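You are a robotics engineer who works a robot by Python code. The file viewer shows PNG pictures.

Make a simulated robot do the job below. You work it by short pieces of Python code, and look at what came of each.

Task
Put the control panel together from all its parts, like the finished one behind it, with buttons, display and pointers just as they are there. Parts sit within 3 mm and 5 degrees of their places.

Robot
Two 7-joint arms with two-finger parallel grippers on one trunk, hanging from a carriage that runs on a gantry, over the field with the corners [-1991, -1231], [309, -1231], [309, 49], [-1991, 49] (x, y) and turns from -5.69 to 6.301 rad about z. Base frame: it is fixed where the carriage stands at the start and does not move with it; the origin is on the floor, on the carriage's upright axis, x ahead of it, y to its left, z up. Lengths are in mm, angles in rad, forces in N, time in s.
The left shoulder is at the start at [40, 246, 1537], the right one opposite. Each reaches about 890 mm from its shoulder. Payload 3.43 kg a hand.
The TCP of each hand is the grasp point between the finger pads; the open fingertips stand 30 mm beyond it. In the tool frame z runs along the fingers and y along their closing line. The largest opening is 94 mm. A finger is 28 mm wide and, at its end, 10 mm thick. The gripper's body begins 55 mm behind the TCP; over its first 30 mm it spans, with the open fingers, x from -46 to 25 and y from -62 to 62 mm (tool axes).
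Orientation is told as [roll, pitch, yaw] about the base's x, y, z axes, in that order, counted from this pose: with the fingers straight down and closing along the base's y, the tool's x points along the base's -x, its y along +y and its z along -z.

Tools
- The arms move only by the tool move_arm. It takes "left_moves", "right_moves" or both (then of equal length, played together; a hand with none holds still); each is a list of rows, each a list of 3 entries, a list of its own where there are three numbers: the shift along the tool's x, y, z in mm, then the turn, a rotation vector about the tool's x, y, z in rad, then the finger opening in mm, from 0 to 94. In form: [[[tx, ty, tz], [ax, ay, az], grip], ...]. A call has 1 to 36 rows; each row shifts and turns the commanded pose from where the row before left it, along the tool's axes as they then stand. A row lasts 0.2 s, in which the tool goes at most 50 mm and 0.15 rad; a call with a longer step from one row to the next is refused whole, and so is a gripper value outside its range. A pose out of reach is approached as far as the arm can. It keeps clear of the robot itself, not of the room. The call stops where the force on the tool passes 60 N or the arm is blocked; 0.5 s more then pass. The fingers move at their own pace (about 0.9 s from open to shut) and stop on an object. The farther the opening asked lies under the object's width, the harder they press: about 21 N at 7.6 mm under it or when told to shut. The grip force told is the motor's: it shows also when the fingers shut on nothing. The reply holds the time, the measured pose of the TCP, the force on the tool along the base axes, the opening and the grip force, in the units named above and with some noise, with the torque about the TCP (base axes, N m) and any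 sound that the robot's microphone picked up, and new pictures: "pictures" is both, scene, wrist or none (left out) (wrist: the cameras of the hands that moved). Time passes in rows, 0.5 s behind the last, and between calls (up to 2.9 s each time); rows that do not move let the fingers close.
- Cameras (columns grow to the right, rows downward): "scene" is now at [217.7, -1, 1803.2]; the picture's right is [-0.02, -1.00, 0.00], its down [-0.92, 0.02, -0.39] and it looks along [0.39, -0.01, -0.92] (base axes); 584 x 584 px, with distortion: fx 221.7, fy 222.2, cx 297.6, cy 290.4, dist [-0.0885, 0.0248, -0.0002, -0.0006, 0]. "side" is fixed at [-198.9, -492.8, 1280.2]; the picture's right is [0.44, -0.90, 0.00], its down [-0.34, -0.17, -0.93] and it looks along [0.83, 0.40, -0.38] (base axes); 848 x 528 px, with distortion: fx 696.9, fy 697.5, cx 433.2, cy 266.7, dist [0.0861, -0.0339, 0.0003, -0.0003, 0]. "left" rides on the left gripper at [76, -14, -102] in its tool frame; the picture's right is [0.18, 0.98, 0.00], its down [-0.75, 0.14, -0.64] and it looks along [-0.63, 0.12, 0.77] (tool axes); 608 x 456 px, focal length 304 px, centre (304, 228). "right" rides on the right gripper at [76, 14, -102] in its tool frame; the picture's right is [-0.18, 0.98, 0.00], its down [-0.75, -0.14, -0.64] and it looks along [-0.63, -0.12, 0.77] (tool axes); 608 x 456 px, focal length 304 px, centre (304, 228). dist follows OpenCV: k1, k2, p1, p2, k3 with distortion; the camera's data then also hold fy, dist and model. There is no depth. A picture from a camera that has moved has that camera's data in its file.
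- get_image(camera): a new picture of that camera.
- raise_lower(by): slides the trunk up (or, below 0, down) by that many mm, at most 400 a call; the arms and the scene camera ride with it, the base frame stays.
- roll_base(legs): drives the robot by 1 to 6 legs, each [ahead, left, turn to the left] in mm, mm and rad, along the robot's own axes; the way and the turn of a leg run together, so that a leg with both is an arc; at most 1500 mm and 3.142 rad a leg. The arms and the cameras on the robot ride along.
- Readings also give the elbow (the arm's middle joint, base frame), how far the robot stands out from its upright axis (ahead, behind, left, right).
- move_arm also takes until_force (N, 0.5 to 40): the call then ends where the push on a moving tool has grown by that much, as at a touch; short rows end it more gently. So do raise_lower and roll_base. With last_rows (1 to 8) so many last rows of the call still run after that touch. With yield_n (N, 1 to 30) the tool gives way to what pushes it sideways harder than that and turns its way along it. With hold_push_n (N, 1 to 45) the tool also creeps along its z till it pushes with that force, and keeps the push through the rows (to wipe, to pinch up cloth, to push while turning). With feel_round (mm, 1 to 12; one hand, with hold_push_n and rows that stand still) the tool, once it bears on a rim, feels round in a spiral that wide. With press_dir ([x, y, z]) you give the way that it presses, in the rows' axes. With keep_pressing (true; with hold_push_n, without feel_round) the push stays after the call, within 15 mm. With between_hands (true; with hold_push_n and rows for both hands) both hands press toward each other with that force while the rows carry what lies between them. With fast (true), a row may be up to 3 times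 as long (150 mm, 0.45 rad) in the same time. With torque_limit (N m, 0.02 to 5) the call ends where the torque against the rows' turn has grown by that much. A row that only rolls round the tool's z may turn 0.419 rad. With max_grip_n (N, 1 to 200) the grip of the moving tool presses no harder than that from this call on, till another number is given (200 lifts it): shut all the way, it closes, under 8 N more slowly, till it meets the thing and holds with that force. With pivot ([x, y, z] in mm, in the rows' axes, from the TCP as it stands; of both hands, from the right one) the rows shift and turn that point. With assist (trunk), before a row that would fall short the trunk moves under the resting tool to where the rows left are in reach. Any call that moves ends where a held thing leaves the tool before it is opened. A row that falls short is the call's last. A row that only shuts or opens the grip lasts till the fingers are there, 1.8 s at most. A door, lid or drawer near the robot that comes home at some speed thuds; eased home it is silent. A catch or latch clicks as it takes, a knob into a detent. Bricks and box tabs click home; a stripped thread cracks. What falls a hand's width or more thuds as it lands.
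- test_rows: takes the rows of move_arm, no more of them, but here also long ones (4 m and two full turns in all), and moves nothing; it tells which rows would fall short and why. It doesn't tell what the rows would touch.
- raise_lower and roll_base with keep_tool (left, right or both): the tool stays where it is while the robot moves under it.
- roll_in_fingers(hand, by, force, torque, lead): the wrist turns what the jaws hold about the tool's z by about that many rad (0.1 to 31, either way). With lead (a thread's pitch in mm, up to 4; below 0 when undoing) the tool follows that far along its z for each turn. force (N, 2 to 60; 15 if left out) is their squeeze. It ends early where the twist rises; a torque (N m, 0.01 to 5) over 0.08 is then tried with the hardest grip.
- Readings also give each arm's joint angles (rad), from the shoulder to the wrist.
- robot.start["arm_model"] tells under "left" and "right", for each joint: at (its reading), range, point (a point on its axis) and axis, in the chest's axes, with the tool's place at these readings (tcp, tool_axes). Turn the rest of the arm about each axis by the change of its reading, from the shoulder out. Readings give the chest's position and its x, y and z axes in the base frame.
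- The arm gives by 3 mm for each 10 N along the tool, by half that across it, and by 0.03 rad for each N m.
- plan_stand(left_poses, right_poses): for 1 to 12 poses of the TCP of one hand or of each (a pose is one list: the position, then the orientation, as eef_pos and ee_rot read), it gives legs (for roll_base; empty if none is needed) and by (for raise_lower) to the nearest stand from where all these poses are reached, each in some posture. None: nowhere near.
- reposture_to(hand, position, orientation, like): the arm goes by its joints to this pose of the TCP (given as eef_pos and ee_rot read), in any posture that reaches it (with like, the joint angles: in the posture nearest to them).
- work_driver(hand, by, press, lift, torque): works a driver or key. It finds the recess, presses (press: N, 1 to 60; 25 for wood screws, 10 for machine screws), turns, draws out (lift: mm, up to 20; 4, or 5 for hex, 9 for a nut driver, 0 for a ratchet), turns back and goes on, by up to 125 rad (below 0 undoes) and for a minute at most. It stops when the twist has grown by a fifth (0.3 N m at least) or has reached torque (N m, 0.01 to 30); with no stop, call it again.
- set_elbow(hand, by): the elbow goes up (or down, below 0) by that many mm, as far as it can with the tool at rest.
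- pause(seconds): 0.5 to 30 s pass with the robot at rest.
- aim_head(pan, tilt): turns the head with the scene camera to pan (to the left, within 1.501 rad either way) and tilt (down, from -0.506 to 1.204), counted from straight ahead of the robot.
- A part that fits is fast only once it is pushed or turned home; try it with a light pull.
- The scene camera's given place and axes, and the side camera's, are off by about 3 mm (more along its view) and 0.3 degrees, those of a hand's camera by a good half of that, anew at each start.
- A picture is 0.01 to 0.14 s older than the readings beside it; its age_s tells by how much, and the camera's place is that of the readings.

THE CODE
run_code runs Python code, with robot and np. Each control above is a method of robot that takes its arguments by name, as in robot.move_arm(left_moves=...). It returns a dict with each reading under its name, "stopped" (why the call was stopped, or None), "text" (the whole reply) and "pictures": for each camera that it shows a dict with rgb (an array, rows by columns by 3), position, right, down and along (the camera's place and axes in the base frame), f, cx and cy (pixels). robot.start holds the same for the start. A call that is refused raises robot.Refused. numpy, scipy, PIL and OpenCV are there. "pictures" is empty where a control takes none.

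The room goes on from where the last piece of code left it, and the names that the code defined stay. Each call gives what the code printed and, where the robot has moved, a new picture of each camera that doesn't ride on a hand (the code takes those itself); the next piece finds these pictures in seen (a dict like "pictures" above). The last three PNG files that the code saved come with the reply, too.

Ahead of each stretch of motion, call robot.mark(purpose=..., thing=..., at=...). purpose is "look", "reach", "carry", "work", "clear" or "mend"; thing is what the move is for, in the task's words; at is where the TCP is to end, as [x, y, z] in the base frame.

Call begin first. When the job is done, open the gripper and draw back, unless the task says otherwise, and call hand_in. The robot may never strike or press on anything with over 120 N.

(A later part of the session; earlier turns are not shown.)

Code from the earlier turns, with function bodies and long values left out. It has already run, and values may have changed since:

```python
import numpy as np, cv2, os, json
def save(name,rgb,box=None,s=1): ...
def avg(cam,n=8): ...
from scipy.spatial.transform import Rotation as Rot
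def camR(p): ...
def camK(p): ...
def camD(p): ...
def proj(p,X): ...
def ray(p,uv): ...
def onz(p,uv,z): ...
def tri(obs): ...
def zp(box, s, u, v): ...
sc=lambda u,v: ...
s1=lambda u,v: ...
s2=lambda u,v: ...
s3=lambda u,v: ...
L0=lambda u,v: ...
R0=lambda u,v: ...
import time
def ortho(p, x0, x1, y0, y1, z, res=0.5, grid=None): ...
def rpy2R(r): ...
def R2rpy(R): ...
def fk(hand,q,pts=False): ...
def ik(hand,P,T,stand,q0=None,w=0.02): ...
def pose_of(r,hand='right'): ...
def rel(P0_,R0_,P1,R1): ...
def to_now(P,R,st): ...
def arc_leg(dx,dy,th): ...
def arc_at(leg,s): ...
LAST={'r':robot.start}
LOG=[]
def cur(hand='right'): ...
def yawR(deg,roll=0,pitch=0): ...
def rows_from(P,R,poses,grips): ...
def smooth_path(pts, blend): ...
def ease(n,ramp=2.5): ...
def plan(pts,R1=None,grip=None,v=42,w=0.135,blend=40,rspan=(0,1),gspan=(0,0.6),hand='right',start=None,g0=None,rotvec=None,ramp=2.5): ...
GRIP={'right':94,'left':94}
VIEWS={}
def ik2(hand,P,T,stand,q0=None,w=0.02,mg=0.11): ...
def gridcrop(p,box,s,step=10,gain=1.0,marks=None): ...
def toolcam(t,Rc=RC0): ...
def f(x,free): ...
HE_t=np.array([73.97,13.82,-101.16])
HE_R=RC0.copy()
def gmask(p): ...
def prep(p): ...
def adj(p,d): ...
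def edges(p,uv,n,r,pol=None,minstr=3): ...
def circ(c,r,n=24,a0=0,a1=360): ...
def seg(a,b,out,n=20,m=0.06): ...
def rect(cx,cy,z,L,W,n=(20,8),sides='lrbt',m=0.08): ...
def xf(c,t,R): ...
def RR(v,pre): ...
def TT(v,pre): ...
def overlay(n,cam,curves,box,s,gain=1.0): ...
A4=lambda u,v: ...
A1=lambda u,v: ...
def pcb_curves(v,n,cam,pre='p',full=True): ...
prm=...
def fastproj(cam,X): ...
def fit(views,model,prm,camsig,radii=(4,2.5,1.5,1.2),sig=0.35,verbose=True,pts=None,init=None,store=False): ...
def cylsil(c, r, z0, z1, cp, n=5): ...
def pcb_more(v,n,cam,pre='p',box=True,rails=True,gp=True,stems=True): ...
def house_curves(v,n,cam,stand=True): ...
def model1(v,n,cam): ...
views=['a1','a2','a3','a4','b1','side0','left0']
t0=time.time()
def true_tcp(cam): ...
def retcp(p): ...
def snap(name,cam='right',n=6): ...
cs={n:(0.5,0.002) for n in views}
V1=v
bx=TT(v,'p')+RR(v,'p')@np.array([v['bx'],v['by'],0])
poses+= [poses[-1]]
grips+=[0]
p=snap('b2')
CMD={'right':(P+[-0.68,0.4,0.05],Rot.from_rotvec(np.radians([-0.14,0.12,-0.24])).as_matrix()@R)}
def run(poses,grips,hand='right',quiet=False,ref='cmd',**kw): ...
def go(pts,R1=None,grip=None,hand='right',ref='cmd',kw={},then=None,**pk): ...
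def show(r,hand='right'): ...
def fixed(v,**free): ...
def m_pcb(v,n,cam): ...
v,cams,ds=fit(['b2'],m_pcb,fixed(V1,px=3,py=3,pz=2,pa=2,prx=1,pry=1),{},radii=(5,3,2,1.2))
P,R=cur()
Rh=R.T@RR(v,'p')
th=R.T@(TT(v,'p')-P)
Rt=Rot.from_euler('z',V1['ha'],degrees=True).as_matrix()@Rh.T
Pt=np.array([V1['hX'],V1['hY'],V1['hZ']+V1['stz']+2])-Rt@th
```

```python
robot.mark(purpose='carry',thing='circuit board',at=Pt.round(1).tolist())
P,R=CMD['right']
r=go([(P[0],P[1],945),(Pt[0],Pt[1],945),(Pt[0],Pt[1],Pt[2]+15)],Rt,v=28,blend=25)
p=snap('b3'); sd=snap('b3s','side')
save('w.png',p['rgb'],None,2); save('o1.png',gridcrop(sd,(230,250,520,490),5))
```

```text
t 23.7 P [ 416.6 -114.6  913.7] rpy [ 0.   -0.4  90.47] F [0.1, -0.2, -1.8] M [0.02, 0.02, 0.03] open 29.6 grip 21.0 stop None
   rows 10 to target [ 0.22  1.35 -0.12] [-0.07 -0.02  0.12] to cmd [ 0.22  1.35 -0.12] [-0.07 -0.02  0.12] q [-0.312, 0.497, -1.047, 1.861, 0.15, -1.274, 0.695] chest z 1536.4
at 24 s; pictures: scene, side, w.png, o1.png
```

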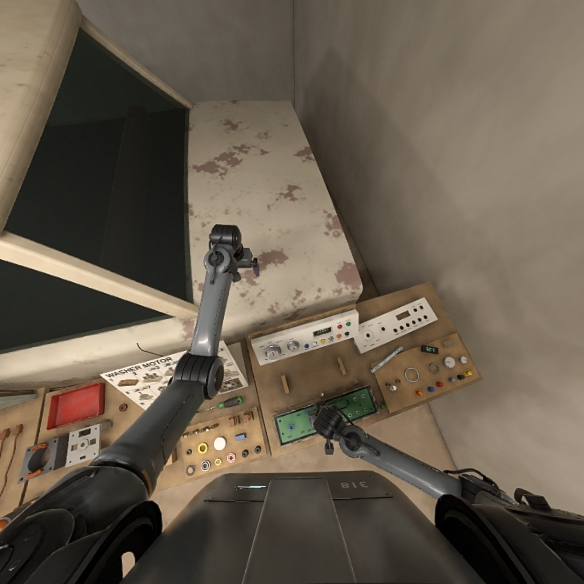

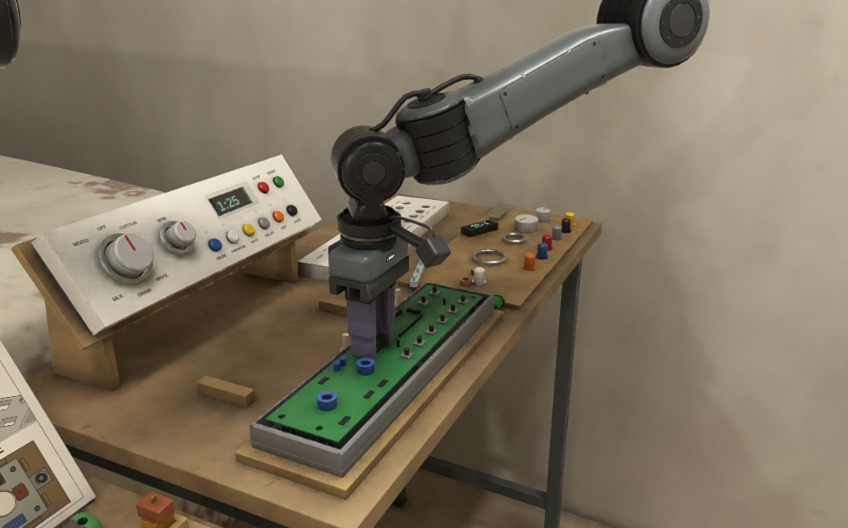

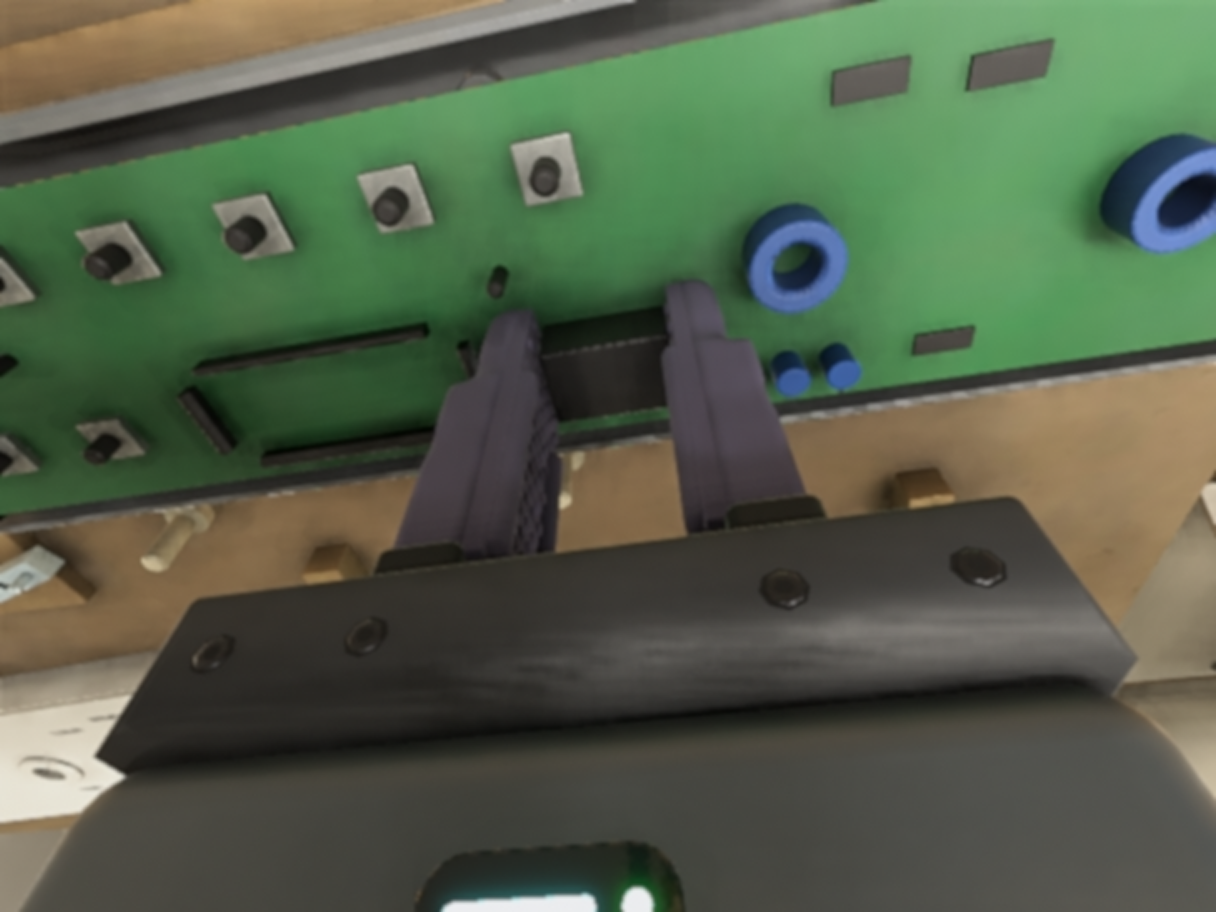

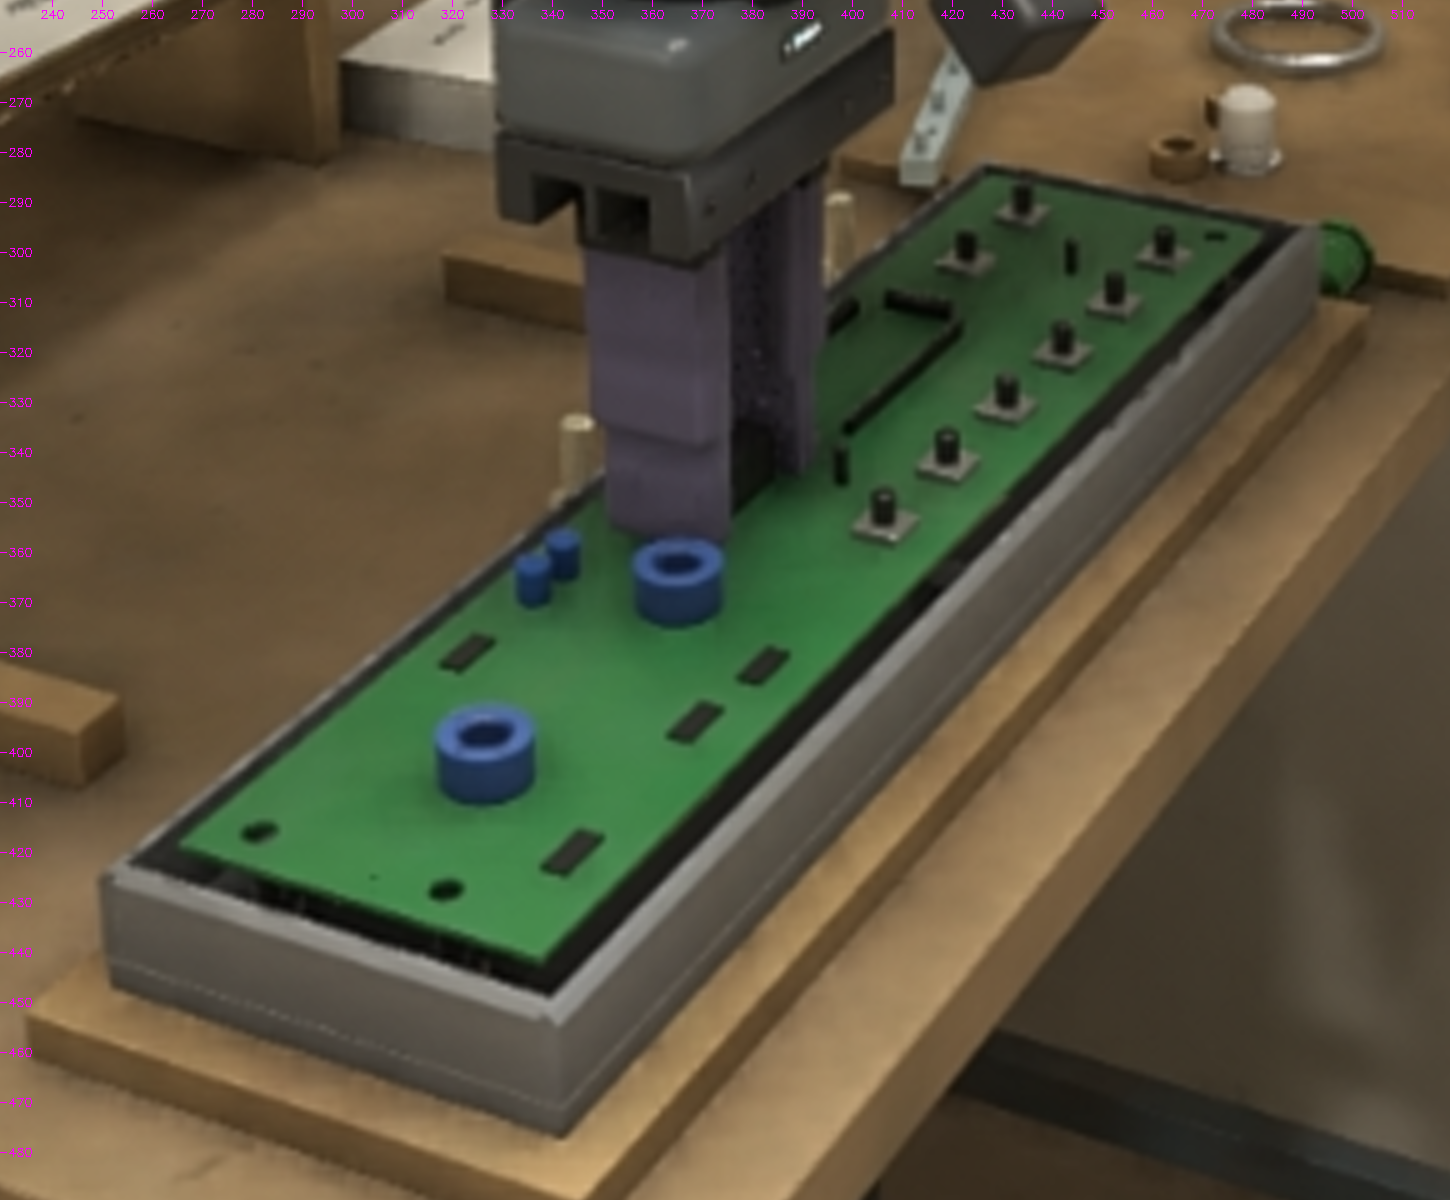

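```python
def m_b3(v,n,cam):
    c=pcb_curves(v,n,cam)
    c=[(x,(0,-1,0.3)) if (len(x[0])>=20 and pol==(1,-0.7,0)) else (x,pol) for x,pol in c]
    return c+pcb_more(v,n,cam,box=False)+house_curves(v,n,cam,stand=False)
P,R=cur(); tp=P+R@th; e=Rot.from_matrix(R@Rh).as_euler('xyz',degrees=True); print('pred',tp,e)
vi=dict(V1,px=tp[0],py=tp[1],pz=tp[2],prx=e[0],pry=e[1],pa=e[2])
v,cams,ds=fit(['b3','b3s'],m_b3,fixed(vi,px=3,py=3,pz=2,pa=2,prx=1,pry=1),{'b3':(0.5,0.002)},radii=(3,2,1.2))
print('board - housing',v['px']-V1['hX'],v['py']-V1['hY'],v['pa']-V1['ha'])
save('o1.png',overlay('b3',cams['b3'],m_b3(v,'b3',cams['b3']),(0,0,608,290),3))
```

```text
pred [ 433.99 -130.99  881.25] [-0.07 -0.02  0.06]
px=433.93(0.19)  py=-131.31(0.07)  pz=880.79(0.11)  pa=-0.09(0.04)  prx=0.30(0.12)  pry=-0.04(0.04)
   b3 250 med|r| 0.27 [-0.14 -0.25 -0.47  0.59  0.53 -3.33]
   b3s 423 med|r| 0.28 
board - housing 0.20827899710894826 1.0283940259709823 -0.032974460374521904
at 24 s; pictures: o1.png
```

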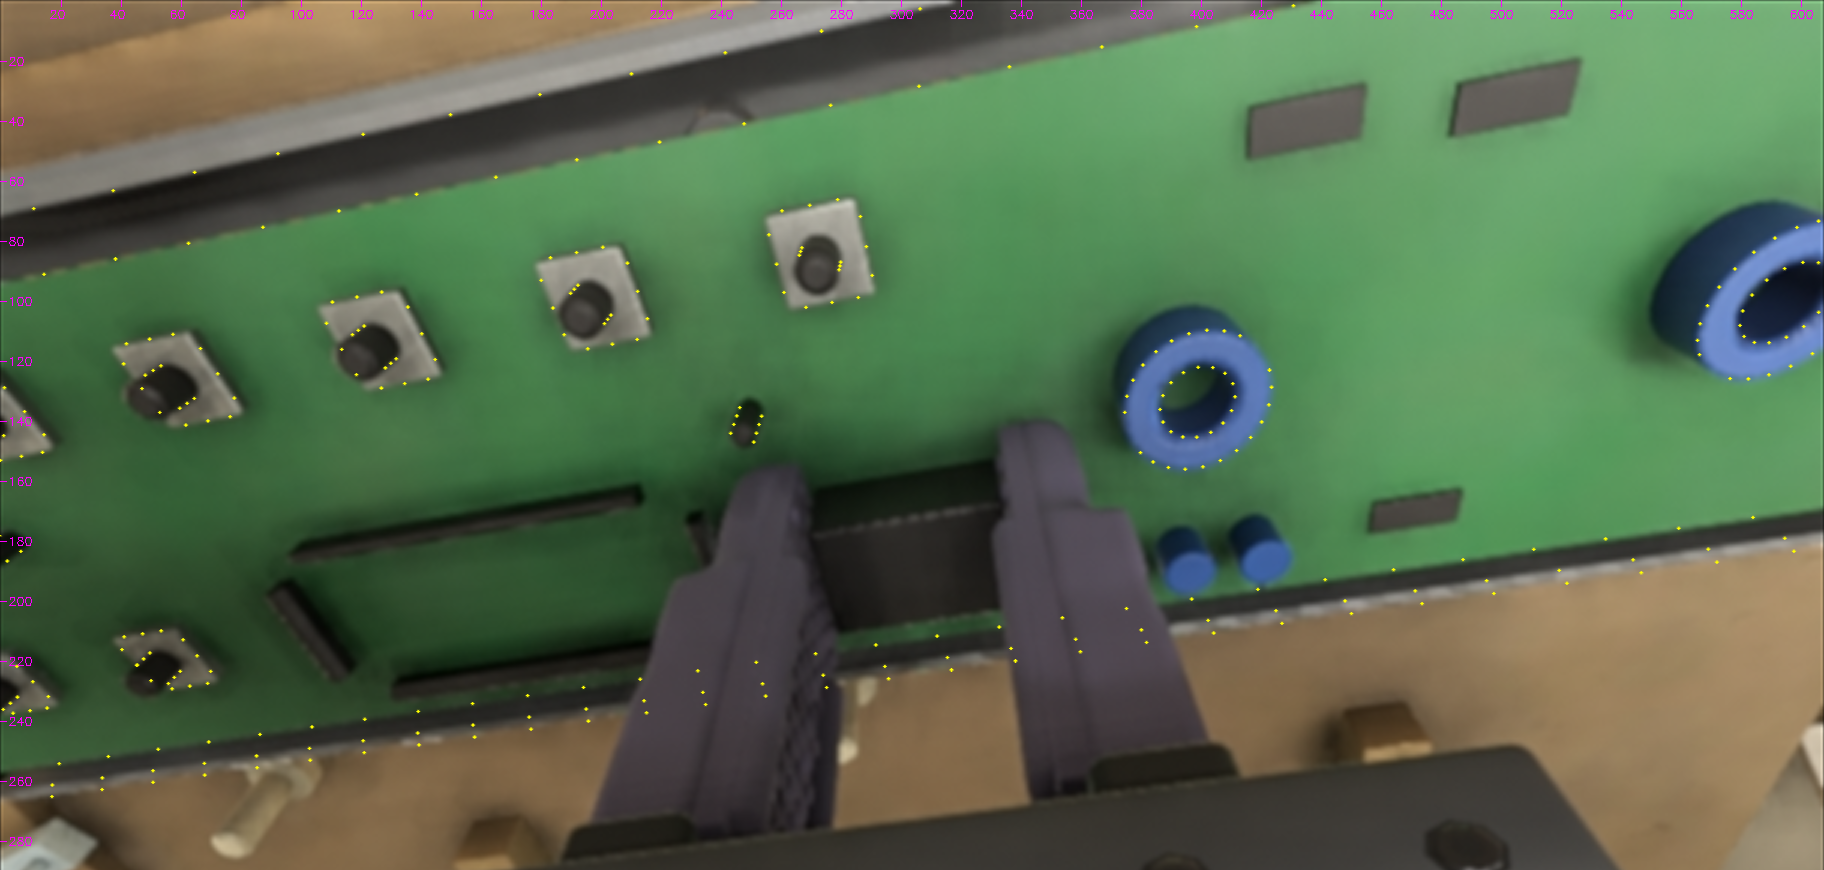

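```python
def resync(hand='right'): CMD[hand]=cur(hand)
def down(dz,dxy=(0,0),dyaw=0,step=3,first=1.5,grip=None,hand='right',**kw):
    # relative to the commanded pose: sideways correction in the first row, then straight down
    P,R=CMD[hand]; R1=Rot.from_euler('z',dyaw,degrees=True).as_matrix()@R
    n=max(1,int(np.ceil((dz-first)/step))); zs=np.r_[first,first+(dz-first)*np.arange(1,n+1)/n]
    poses=[(P+[dxy[0],dxy[1],-z],R1) for z in zs]
    r=run(poses,[GRIP[hand] if grip is None else grip]*len(poses),hand,**kw)
    return r
r=down(17,(-0.2,-0.8),until_force=7)
print(r['text'])
p=snap('b4'); sd=snap('b4s','side')
save('o1.png',gridcrop(sd,(230,250,520,490),5))
```

```text
t 25.9 P [ 416.4 -114.3  900.1] rpy [-0.11 -0.29 90.36] F [3.0, -0.6, -1.0] M [-0.05, 0.13, -0.01] open 29.6 grip 20.8 stop stopped in row 7 (right hand): the force on the tool changed by as much as was asked; the commanded pose now lies on the row's line, as far along as the tool got
   >> stopped in row 7 (right hand): the force on the tool changed by as much as was asked; the commanded pose now lies on the row's line, as far along as the tool got
   rows 7 to target [0.22 2.45 3.28] [-0.18 -0.13  0.01] to cmd [0.22 2.45 3.28] [-0.18 -0.13  0.01] q [-0.311, 0.48, -1.042, 1.813, 0.143, -1.243, 0.693] chest z 1536.4
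time: 25.9
left_eef_pos: [280.9, 422.6, 1104.6]
left_ee_rot: [0.001, 0.002, 1.299]
left_ft_force: [0.3, -0.2, -0.5]
left_moment: [-0.01, -0.02, 0.0]
left_opening: 94.1
left_grasp_force: 0.1
left_joint angles: [0.524, -0.049, -0.082, 1.229, -0.009, -1.754, 0.103]
left_elbow: [149.9, 86.4, 1260.8]
right_eef_pos: [416.4, -114.3, 900.1]
right_ee_rot: [-0.002, -0.005, 1.577]
right_ft_force: [3.0, -0.6, -1.0]
right_moment: [-0.05, 0.13, -0.01]
right_opening: 29.6
right_grasp_force: 20.8
right_joint angles: [-0.311, 0.48, -1.042, 1.813, 0.143, -1.243, 0.693]
right_elbow: [660.7, -344.0, 1235.3]
right joints allow a turn about the tool's z of: [2.443, -5.934]
trunk travel left (down, up): [-690.0, 91.0]
robot x, y, heading: [303.1, -204.1, 1.299]
stands out: [641.0, 112.0, 306.0, 456.0]
chest position: [304.0, -202.7, 1536.4]
chest axes: [[0.2684, 0.9633, 0.0], [-0.9633, 0.2684, -0.0004], [-0.0004, 0.0001, 1.0]]
head pan, tilt: [-0.017, 1.176]
stopped in row 7 (right hand): the force on the tool changed by as much as was asked; the commanded pose now lies on the row's line, as far along as the tool got
at 26 s; pictures: scene, side, o1.png
```

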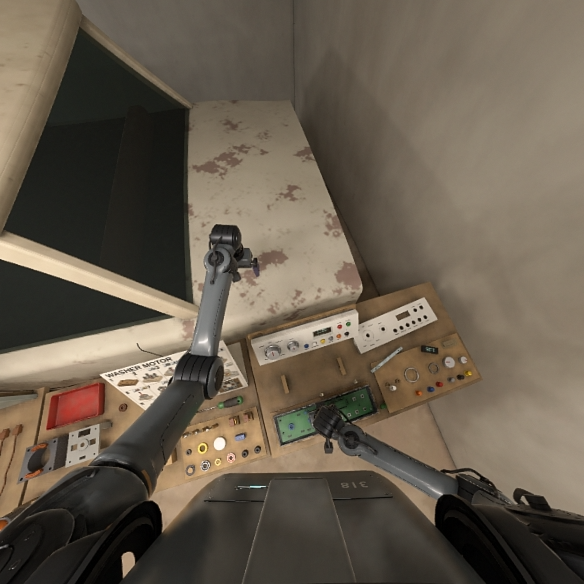

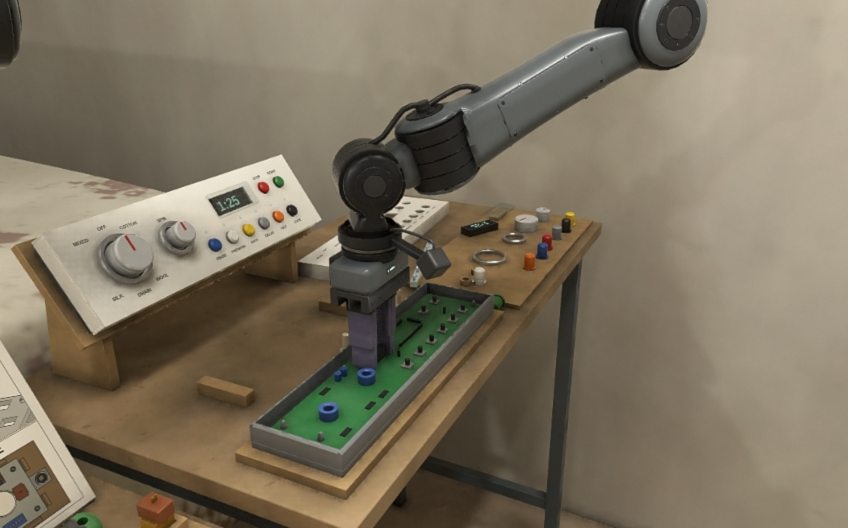

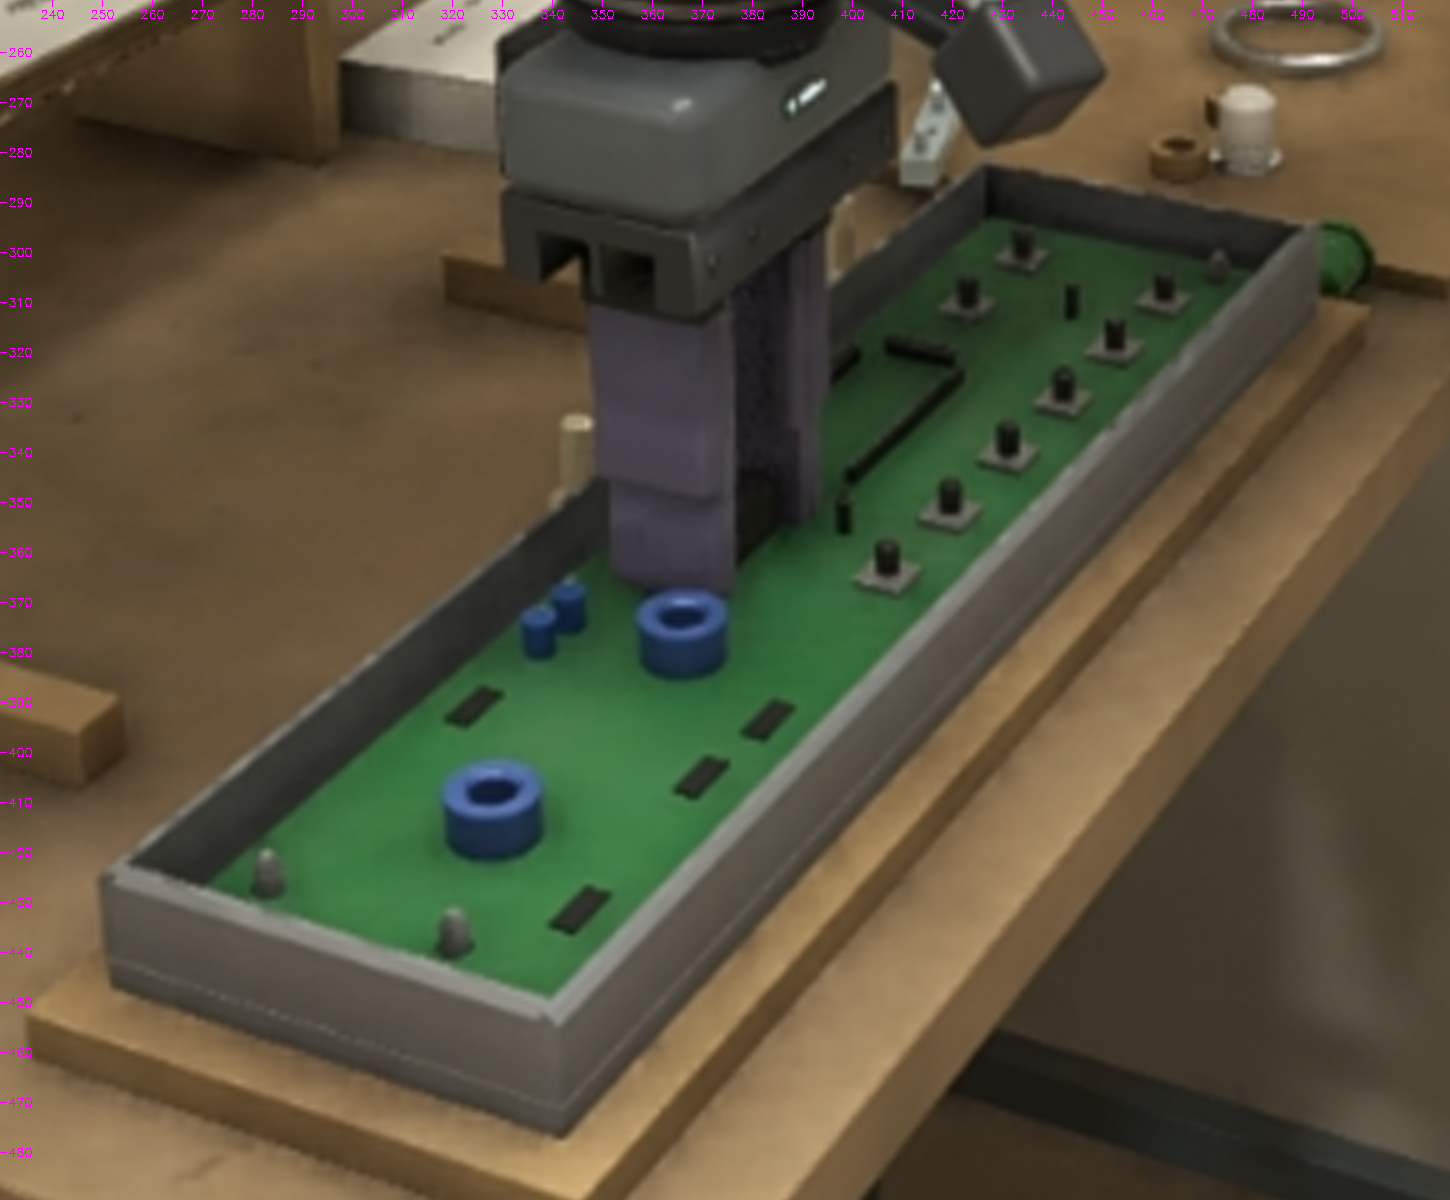

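```python
def fix_cmd_z(hand='right'):
    P,R=CMD[hand]; CMD[hand]=(np.array([P[0],P[1],cur(hand)[0][2]]),R)
fix_cmd_z()
robot.mark(purpose='work',thing='circuit board',at=[416.4,-115,898.8])
r=down(4.5,step=1.5)
p=snap('b5'); sd=snap('b5s','side')
def m_b5(v,n,cam): return pcb_curves(v,n,cam)[2 if n.endswith('s') else 2:]+pcb_more(v,n,cam,box=False)
for nm in ('b4','b5'):
    vi=dict(V1,px=433.7,py=-131.5,pz=867.3,prx=0,pry=0,pa=0)
    def mm(v,n,cam): return [c for c in pcb_curves(v,n,cam) if c[1] not in((1,-0.7,0),(-0.3,1,0.3))]+pcb_more(v,n,cam,box=False)
    v,cams,ds=fit([nm,nm+'s'],mm,fixed(vi,px=3,py=3,pz=2,pa=2,prx=1,pry=1),{nm:(0.5,0.002)},radii=(3,2,1.2))
```

```text
t 26.6 P [ 416.4 -114.6  900. ] rpy [-0.06 -0.4  90.18] F [2.1, -1.1, 12.0] M [0.06, -0.15, -0.16] open 29.6 grip 20.3 stop None
   rows 3 to target [0.22 2.15 4.4 ] [-0.07 -0.07 -0.16] to cmd [0.22 2.15 4.4 ] [-0.07 -0.07 -0.16] q [-0.309, 0.48, -1.045, 1.812, 0.147, -1.241, 0.695] chest z 1536.7
px=434.02(0.40)  py=-131.99(0.23)  pz=867.22(0.26)  pa=0.04(0.05)  prx=-0.14(0.18)  pry=-0.08(0.05)
   b4 167 med|r| 0.24 [ 0.08 -0.82 -0.45 -1.88 -0.26 -1.58]
   b4s 226 med|r| 0.17 
px=434.03(0.39)  py=-132.24(0.23)  pz=867.20(0.26)  pa=-0.04(0.05)  prx=-0.12(0.18)  pry=-0.05(0.05)
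   b5 168 med|r| 0.25 [ 0.13 -0.8  -0.38 -1.83 -0.9  -0.85]
   b5s 226 med|r| 0.15
at 27 s; pictures: scene, side
```

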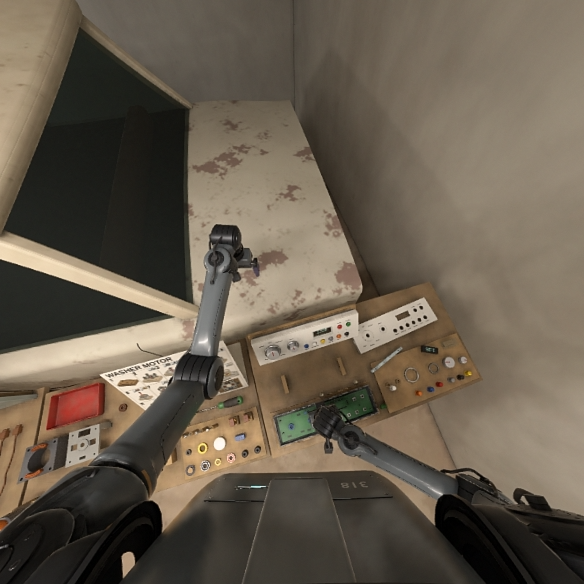

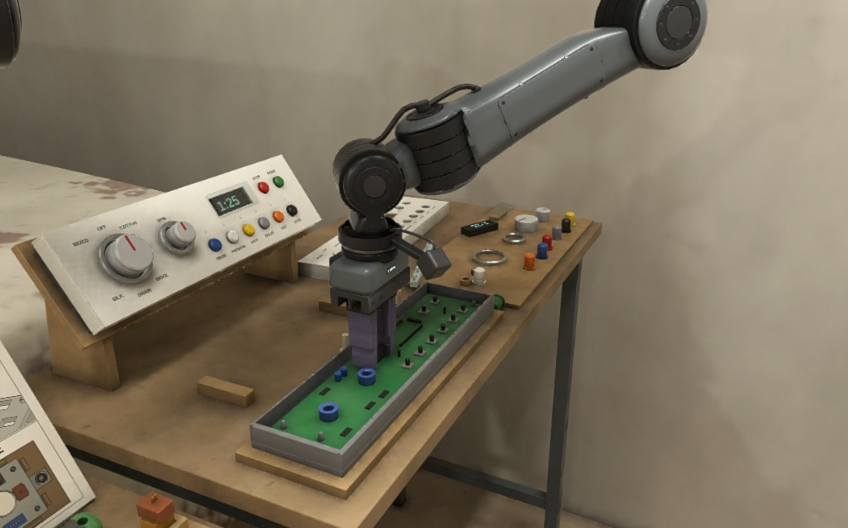

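```python
def release(g,unload=0,hand='right',up=0,**kw):
    P,R=CMD[hand]; poses=[];grips=[]
    if unload: P=P+[0,0,unload]; poses.append((P,R)); grips.append(GRIP[hand])
    poses.append((P,R)); grips.append(g)
    return poses,grips
robot.mark(purpose='clear',thing='circuit board',at=[416.4,-115,925])
poses,grips=release(38,4.0)
r=run(poses,grips)
robot.mark(purpose='reach',thing='knob shaft',at=[441,-61,896])
P,R=CMD['right']
r=go([(P[0],P[1],940),(441,-62,940),(441,-62,928)],yawR(90),grip=24,v=30,blend=25,gspan=(0.3,1))
p=snap('c1'); sd=snap('c1s','side')
save('w.png',p['rgb'],None,2); save('o1.png',gridcrop(p,(240,90,370,220),8,gain=1.2))
```

```text
t 27.5 P [ 416.6 -116.3  898.7] rpy [ 0.46 -0.52 90.24] F [1.8, -0.7, 0.3] M [-0.01, 0.01, -0.01] open 37.5 grip 0.1 stop None
   rows 2 to target [ 0.42  0.45 -0.9 ] [ 0.05  0.44 -0.1 ] to cmd [ 0.42  0.45 -0.9 ] [ 0.05  0.44 -0.1 ] q [-0.319, 0.483, -1.035, 1.812, 0.14, -1.229, 0.693] chest z 1536.4
t 29.3 P [441.4 -61.1 927.6] rpy [ 0.17 -0.06 90.36] F [-0.4, -0.2, 0.2] M [0.02, 0.03, -0.01] open 23.5 grip 0.0 stop None
   rows 6 to target [ 0.4  0.9 -0.4] [0.06 0.17 0.36] to cmd [ 0.4  0.9 -0.4] [0.06 0.17 0.36] q [-0.37, 0.384, -0.773, 1.873, -0.003, -1.344, 0.572] chest z 1536.4
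at 29 s; pictures: scene, side, w.png, o1.png
```

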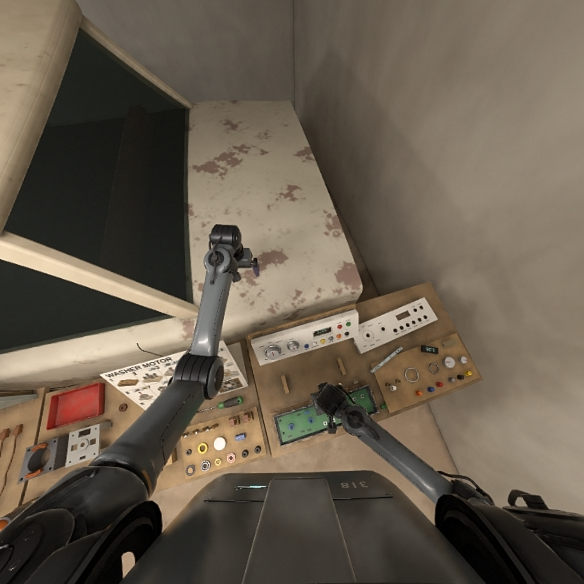

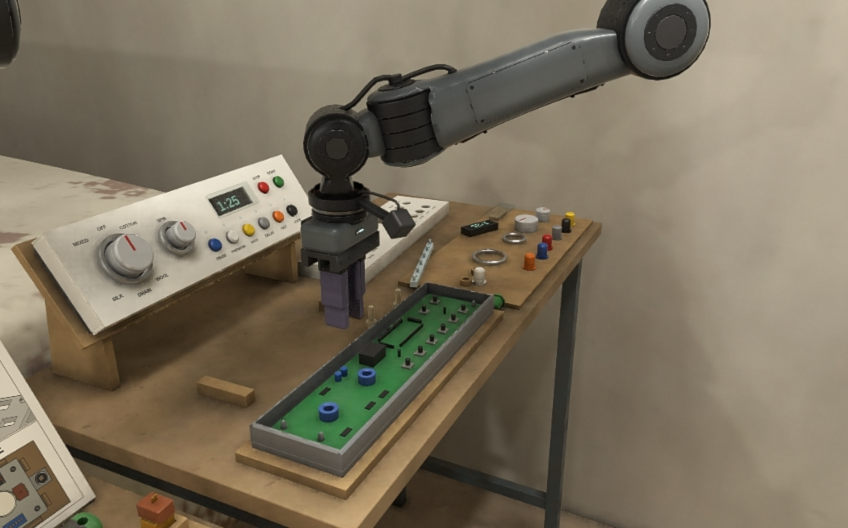

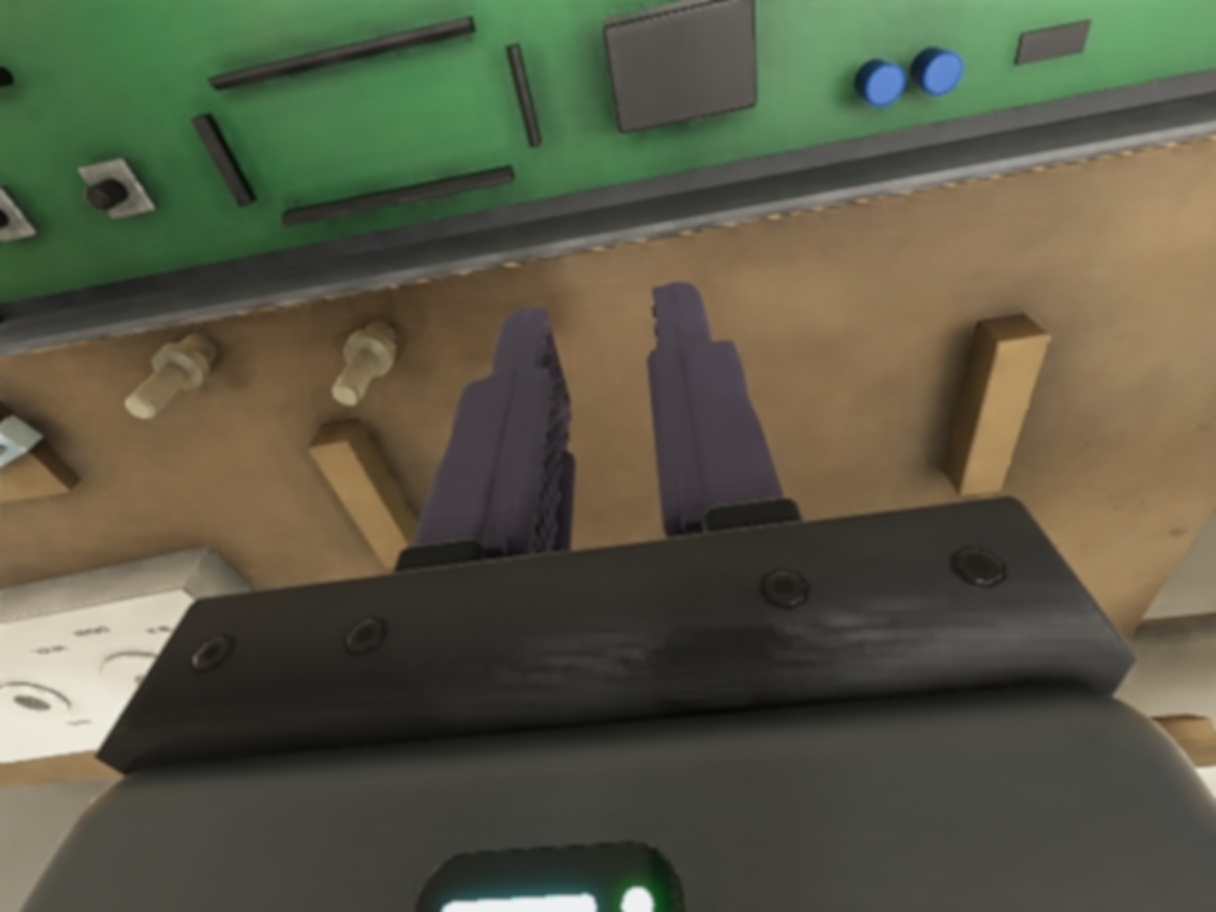

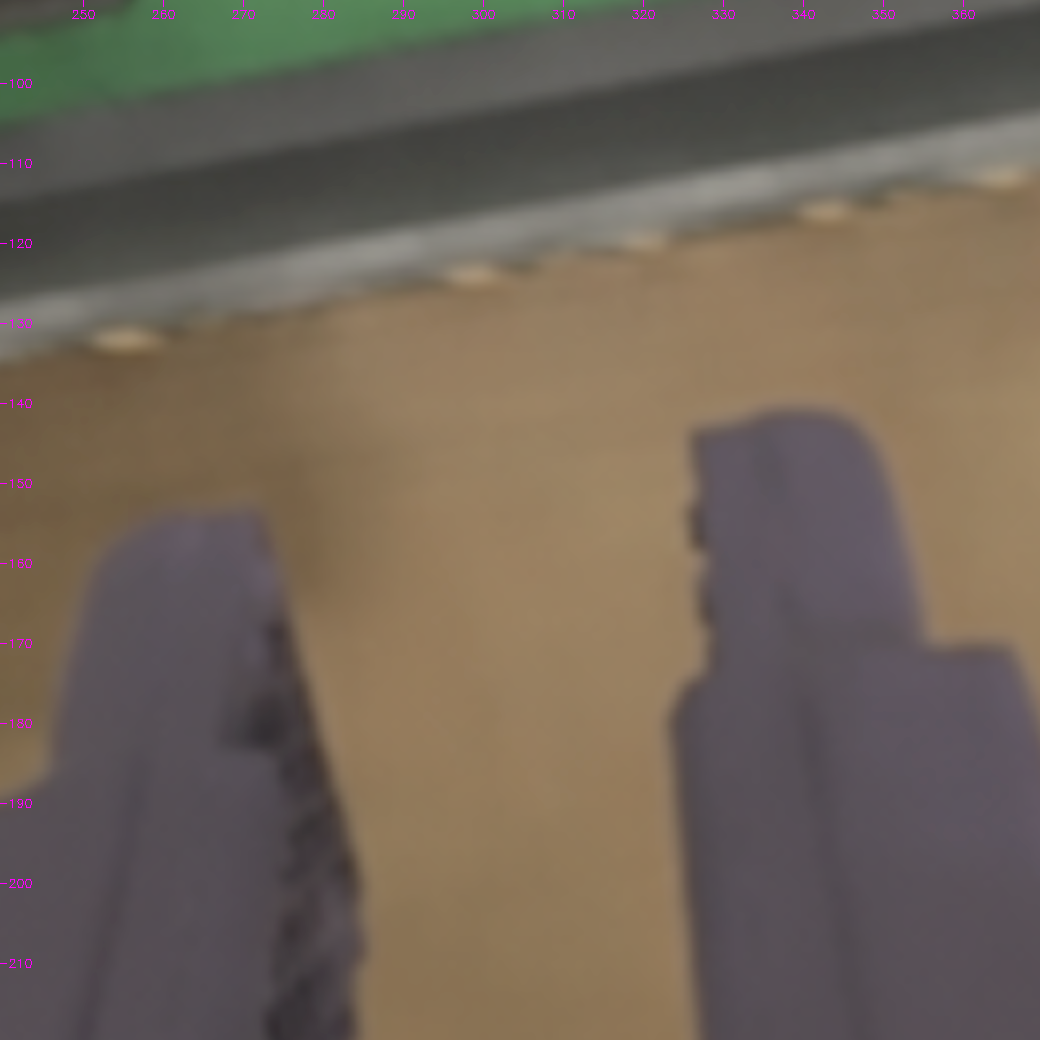

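```python
save('o1.png',np.vstack([gridcrop(VIEWS[n],(290,180,620,380),4,step=20) for n in ('side4','c1s')]))
save('o2.png',gridcrop(VIEWS['c1'],(50,145,220,225),9,gain=1.4))
print(LOG[-1][2]['text'])
for z in (880,): print(onz(VIEWS['c1'],(173,196),z),onz(VIEWS['c1'],(70,203),z))
```

```text
time: 29.3
left_eef_pos: [279.6, 422.7, 1103.5]
left_ee_rot: [0.001, 0.002, 1.299]
left_ft_force: [0.1, 0.1, -0.2]
left_moment: [-0.01, 0.05, 0.0]
left_opening: 94.1
left_grasp_force: 0.0
left_joint angles: [0.524, -0.049, -0.082, 1.229, -0.009, -1.754, 0.103]
left_elbow: [149.9, 86.4, 1260.8]
right_eef_pos: [441.4, -61.1, 927.6]
right_ee_rot: [0.003, -0.001, 1.577]
right_ft_force: [-0.4, -0.2, 0.2]
right_moment: [0.02, 0.03, -0.01]
right_opening: 23.5
right_grasp_force: 0.0
right_joint angles: [-0.37, 0.384, -0.773, 1.873, -0.003, -1.344, 0.572]
right_elbow: [628.8, -348.1, 1225.2]
right joints allow a turn about the tool's z of: [2.618, -5.934]
trunk travel left (down, up): [-690.0, 91.0]
robot x, y, heading: [303.1, -204.1, 1.299]
stands out: [641.0, 132.0, 306.0, 430.0]
chest position: [303.8, -202.6, 1536.4]
chest axes: [[0.2684, 0.9633, 0.0], [-0.9633, 0.2684, 0.0], [0.0, 0.0, 1.0]]
head pan, tilt: [-0.017, 1.176]
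[521.15 -50.61 880.  ] [583.61 -56.98 880.  ]
at 29 s; pictures: o1.png, o2.png
```

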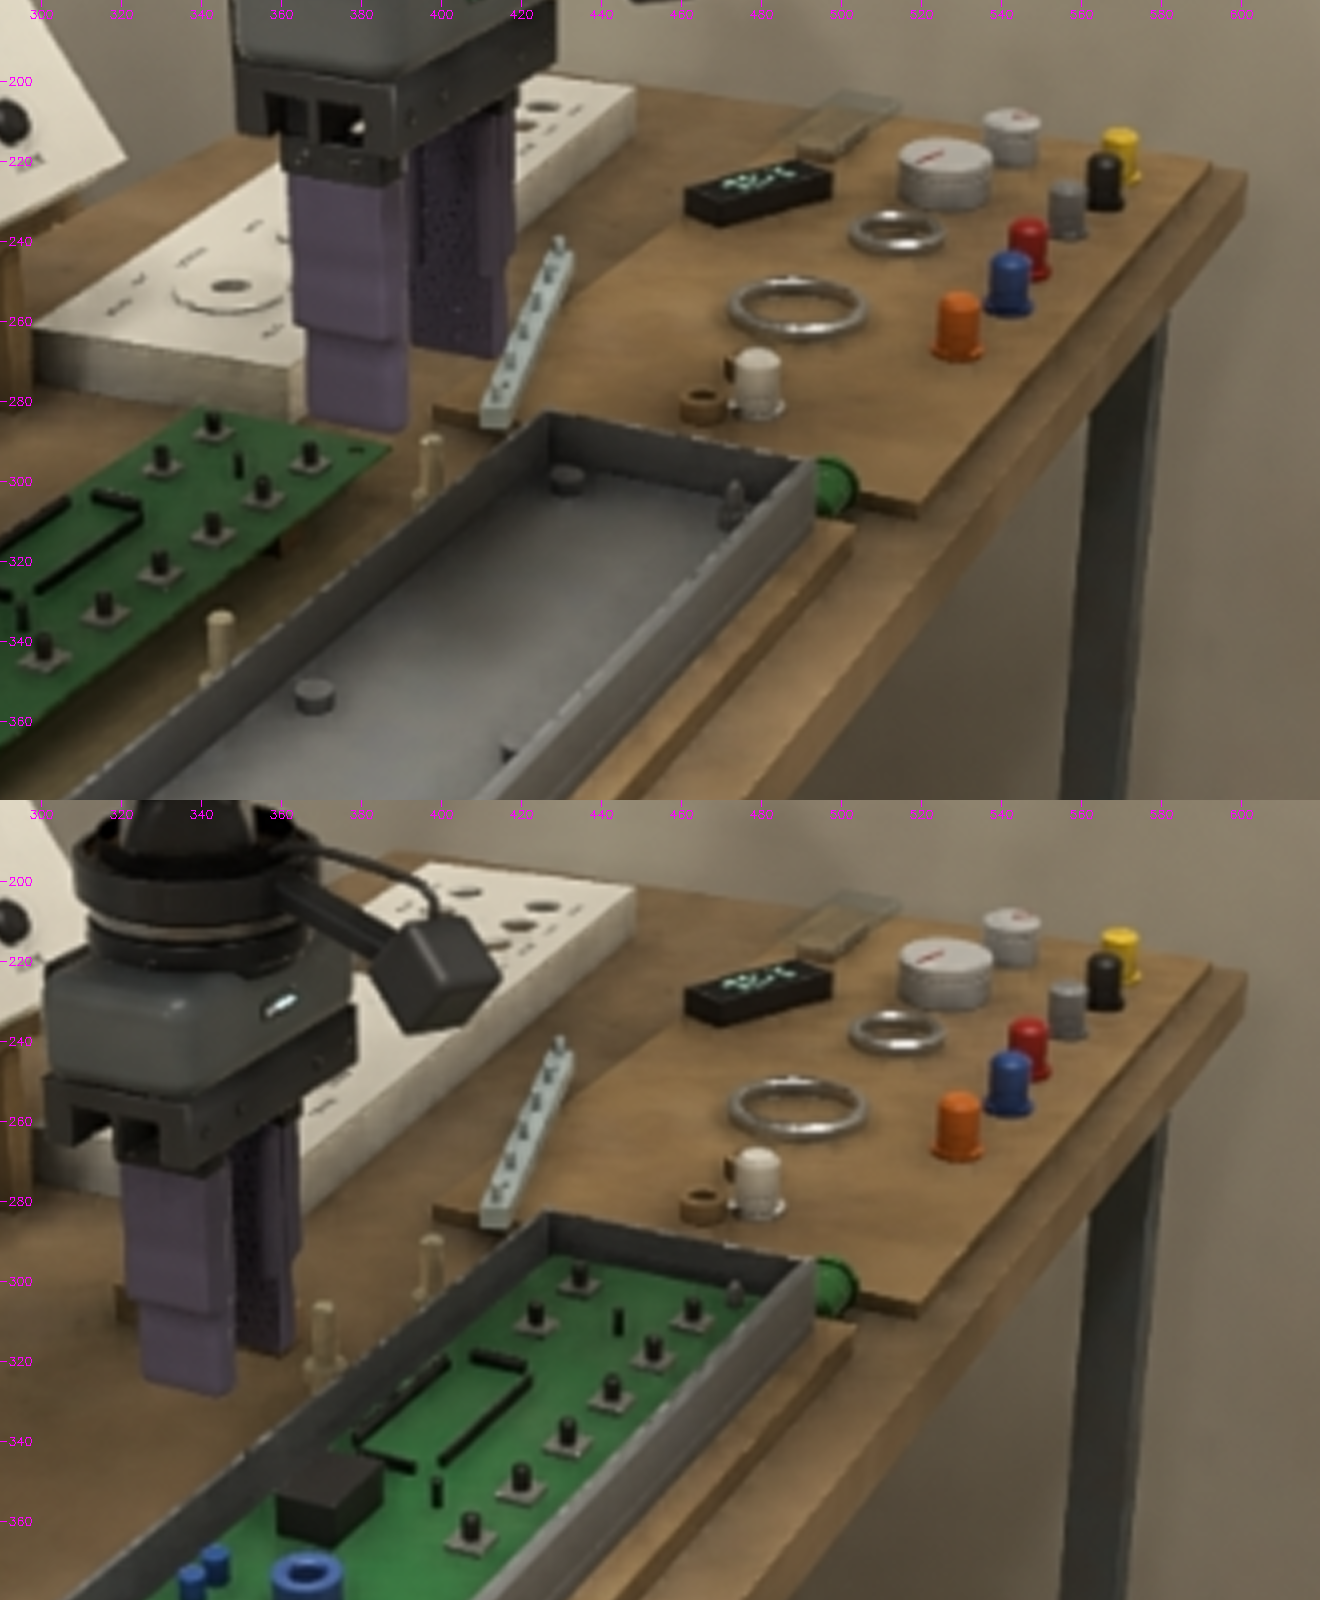

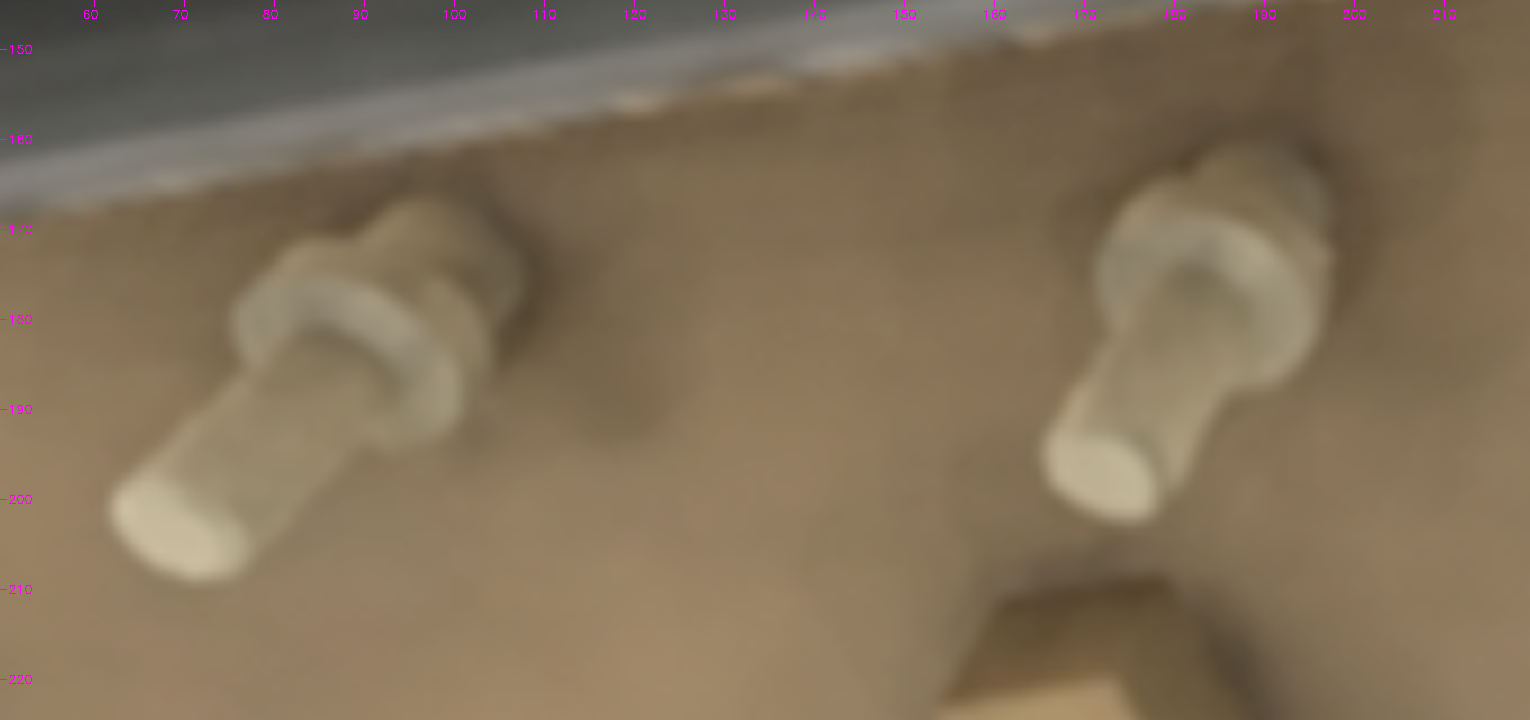

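```python
print(tri([(VIEWS['c1'],(171.7,197.3)),(adj(VIEWS['c1s'],VIEWS['c1s']['d']),(370.3,306.3))]))
print(tri([(VIEWS['c1'],(68.8,203.2)),(adj(VIEWS['c1s'],VIEWS['c1s']['d']),(397.3,289.7))]))
robot.mark(purpose='reach',thing='knob shaft',at=[521,-51,896])
r=go([(521,-51,926),(521,-51,917)],yawR(90),v=30,blend=15)
p=snap('c2',n=10); sd=snap('c2s','side')
save('w.png',p['rgb'],None,2)
def oc(p,c,z,h=12,res=0.06,gain=1.3):
    cam=adj(p,p.get('d',np.zeros(6))); cam['rgb']=p['rgb']
    im=ortho(cam,c[0]-h,c[0]+h,c[1]-h,c[1]+h,z,res,grid=5 if h<25 else 10)
    return np.clip(255*(im/255.)**(1/gain),0,255).astype(np.uint8)
save('o1.png',np.vstack([np.hstack([oc(VIEWS[n],c,880) for n in ('c1','c2')]) for c in ((521.5,-51),(585,-57))]))
```

```text
(array([524.71, -47.79, 876.21]), array([-0.07, -0.1 , -0.27, -0.07]))
(array([588.57, -54.87, 876.03]), array([ 0.02,  0.02,  0.07, -0.01]))
t 30.7 P [520.6 -49.6 914.8] rpy [ 0.17  0.06 90.36] F [-0.3, 0.1, 0.5] M [0.02, -0.01, 0.02] open 23.5 grip 0.0 stop None
   rows 5 to target [-0.4  1.4 -2.2] [-0.06  0.17  0.36] to cmd [-0.4  1.4 -2.2] [-0.06  0.17  0.36] q [-0.49, 0.291, -0.387, 1.855, -0.223, -1.29, 0.417] chest z 1536.4
at 31 s; pictures: scene, side, w.png, o1.png
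```

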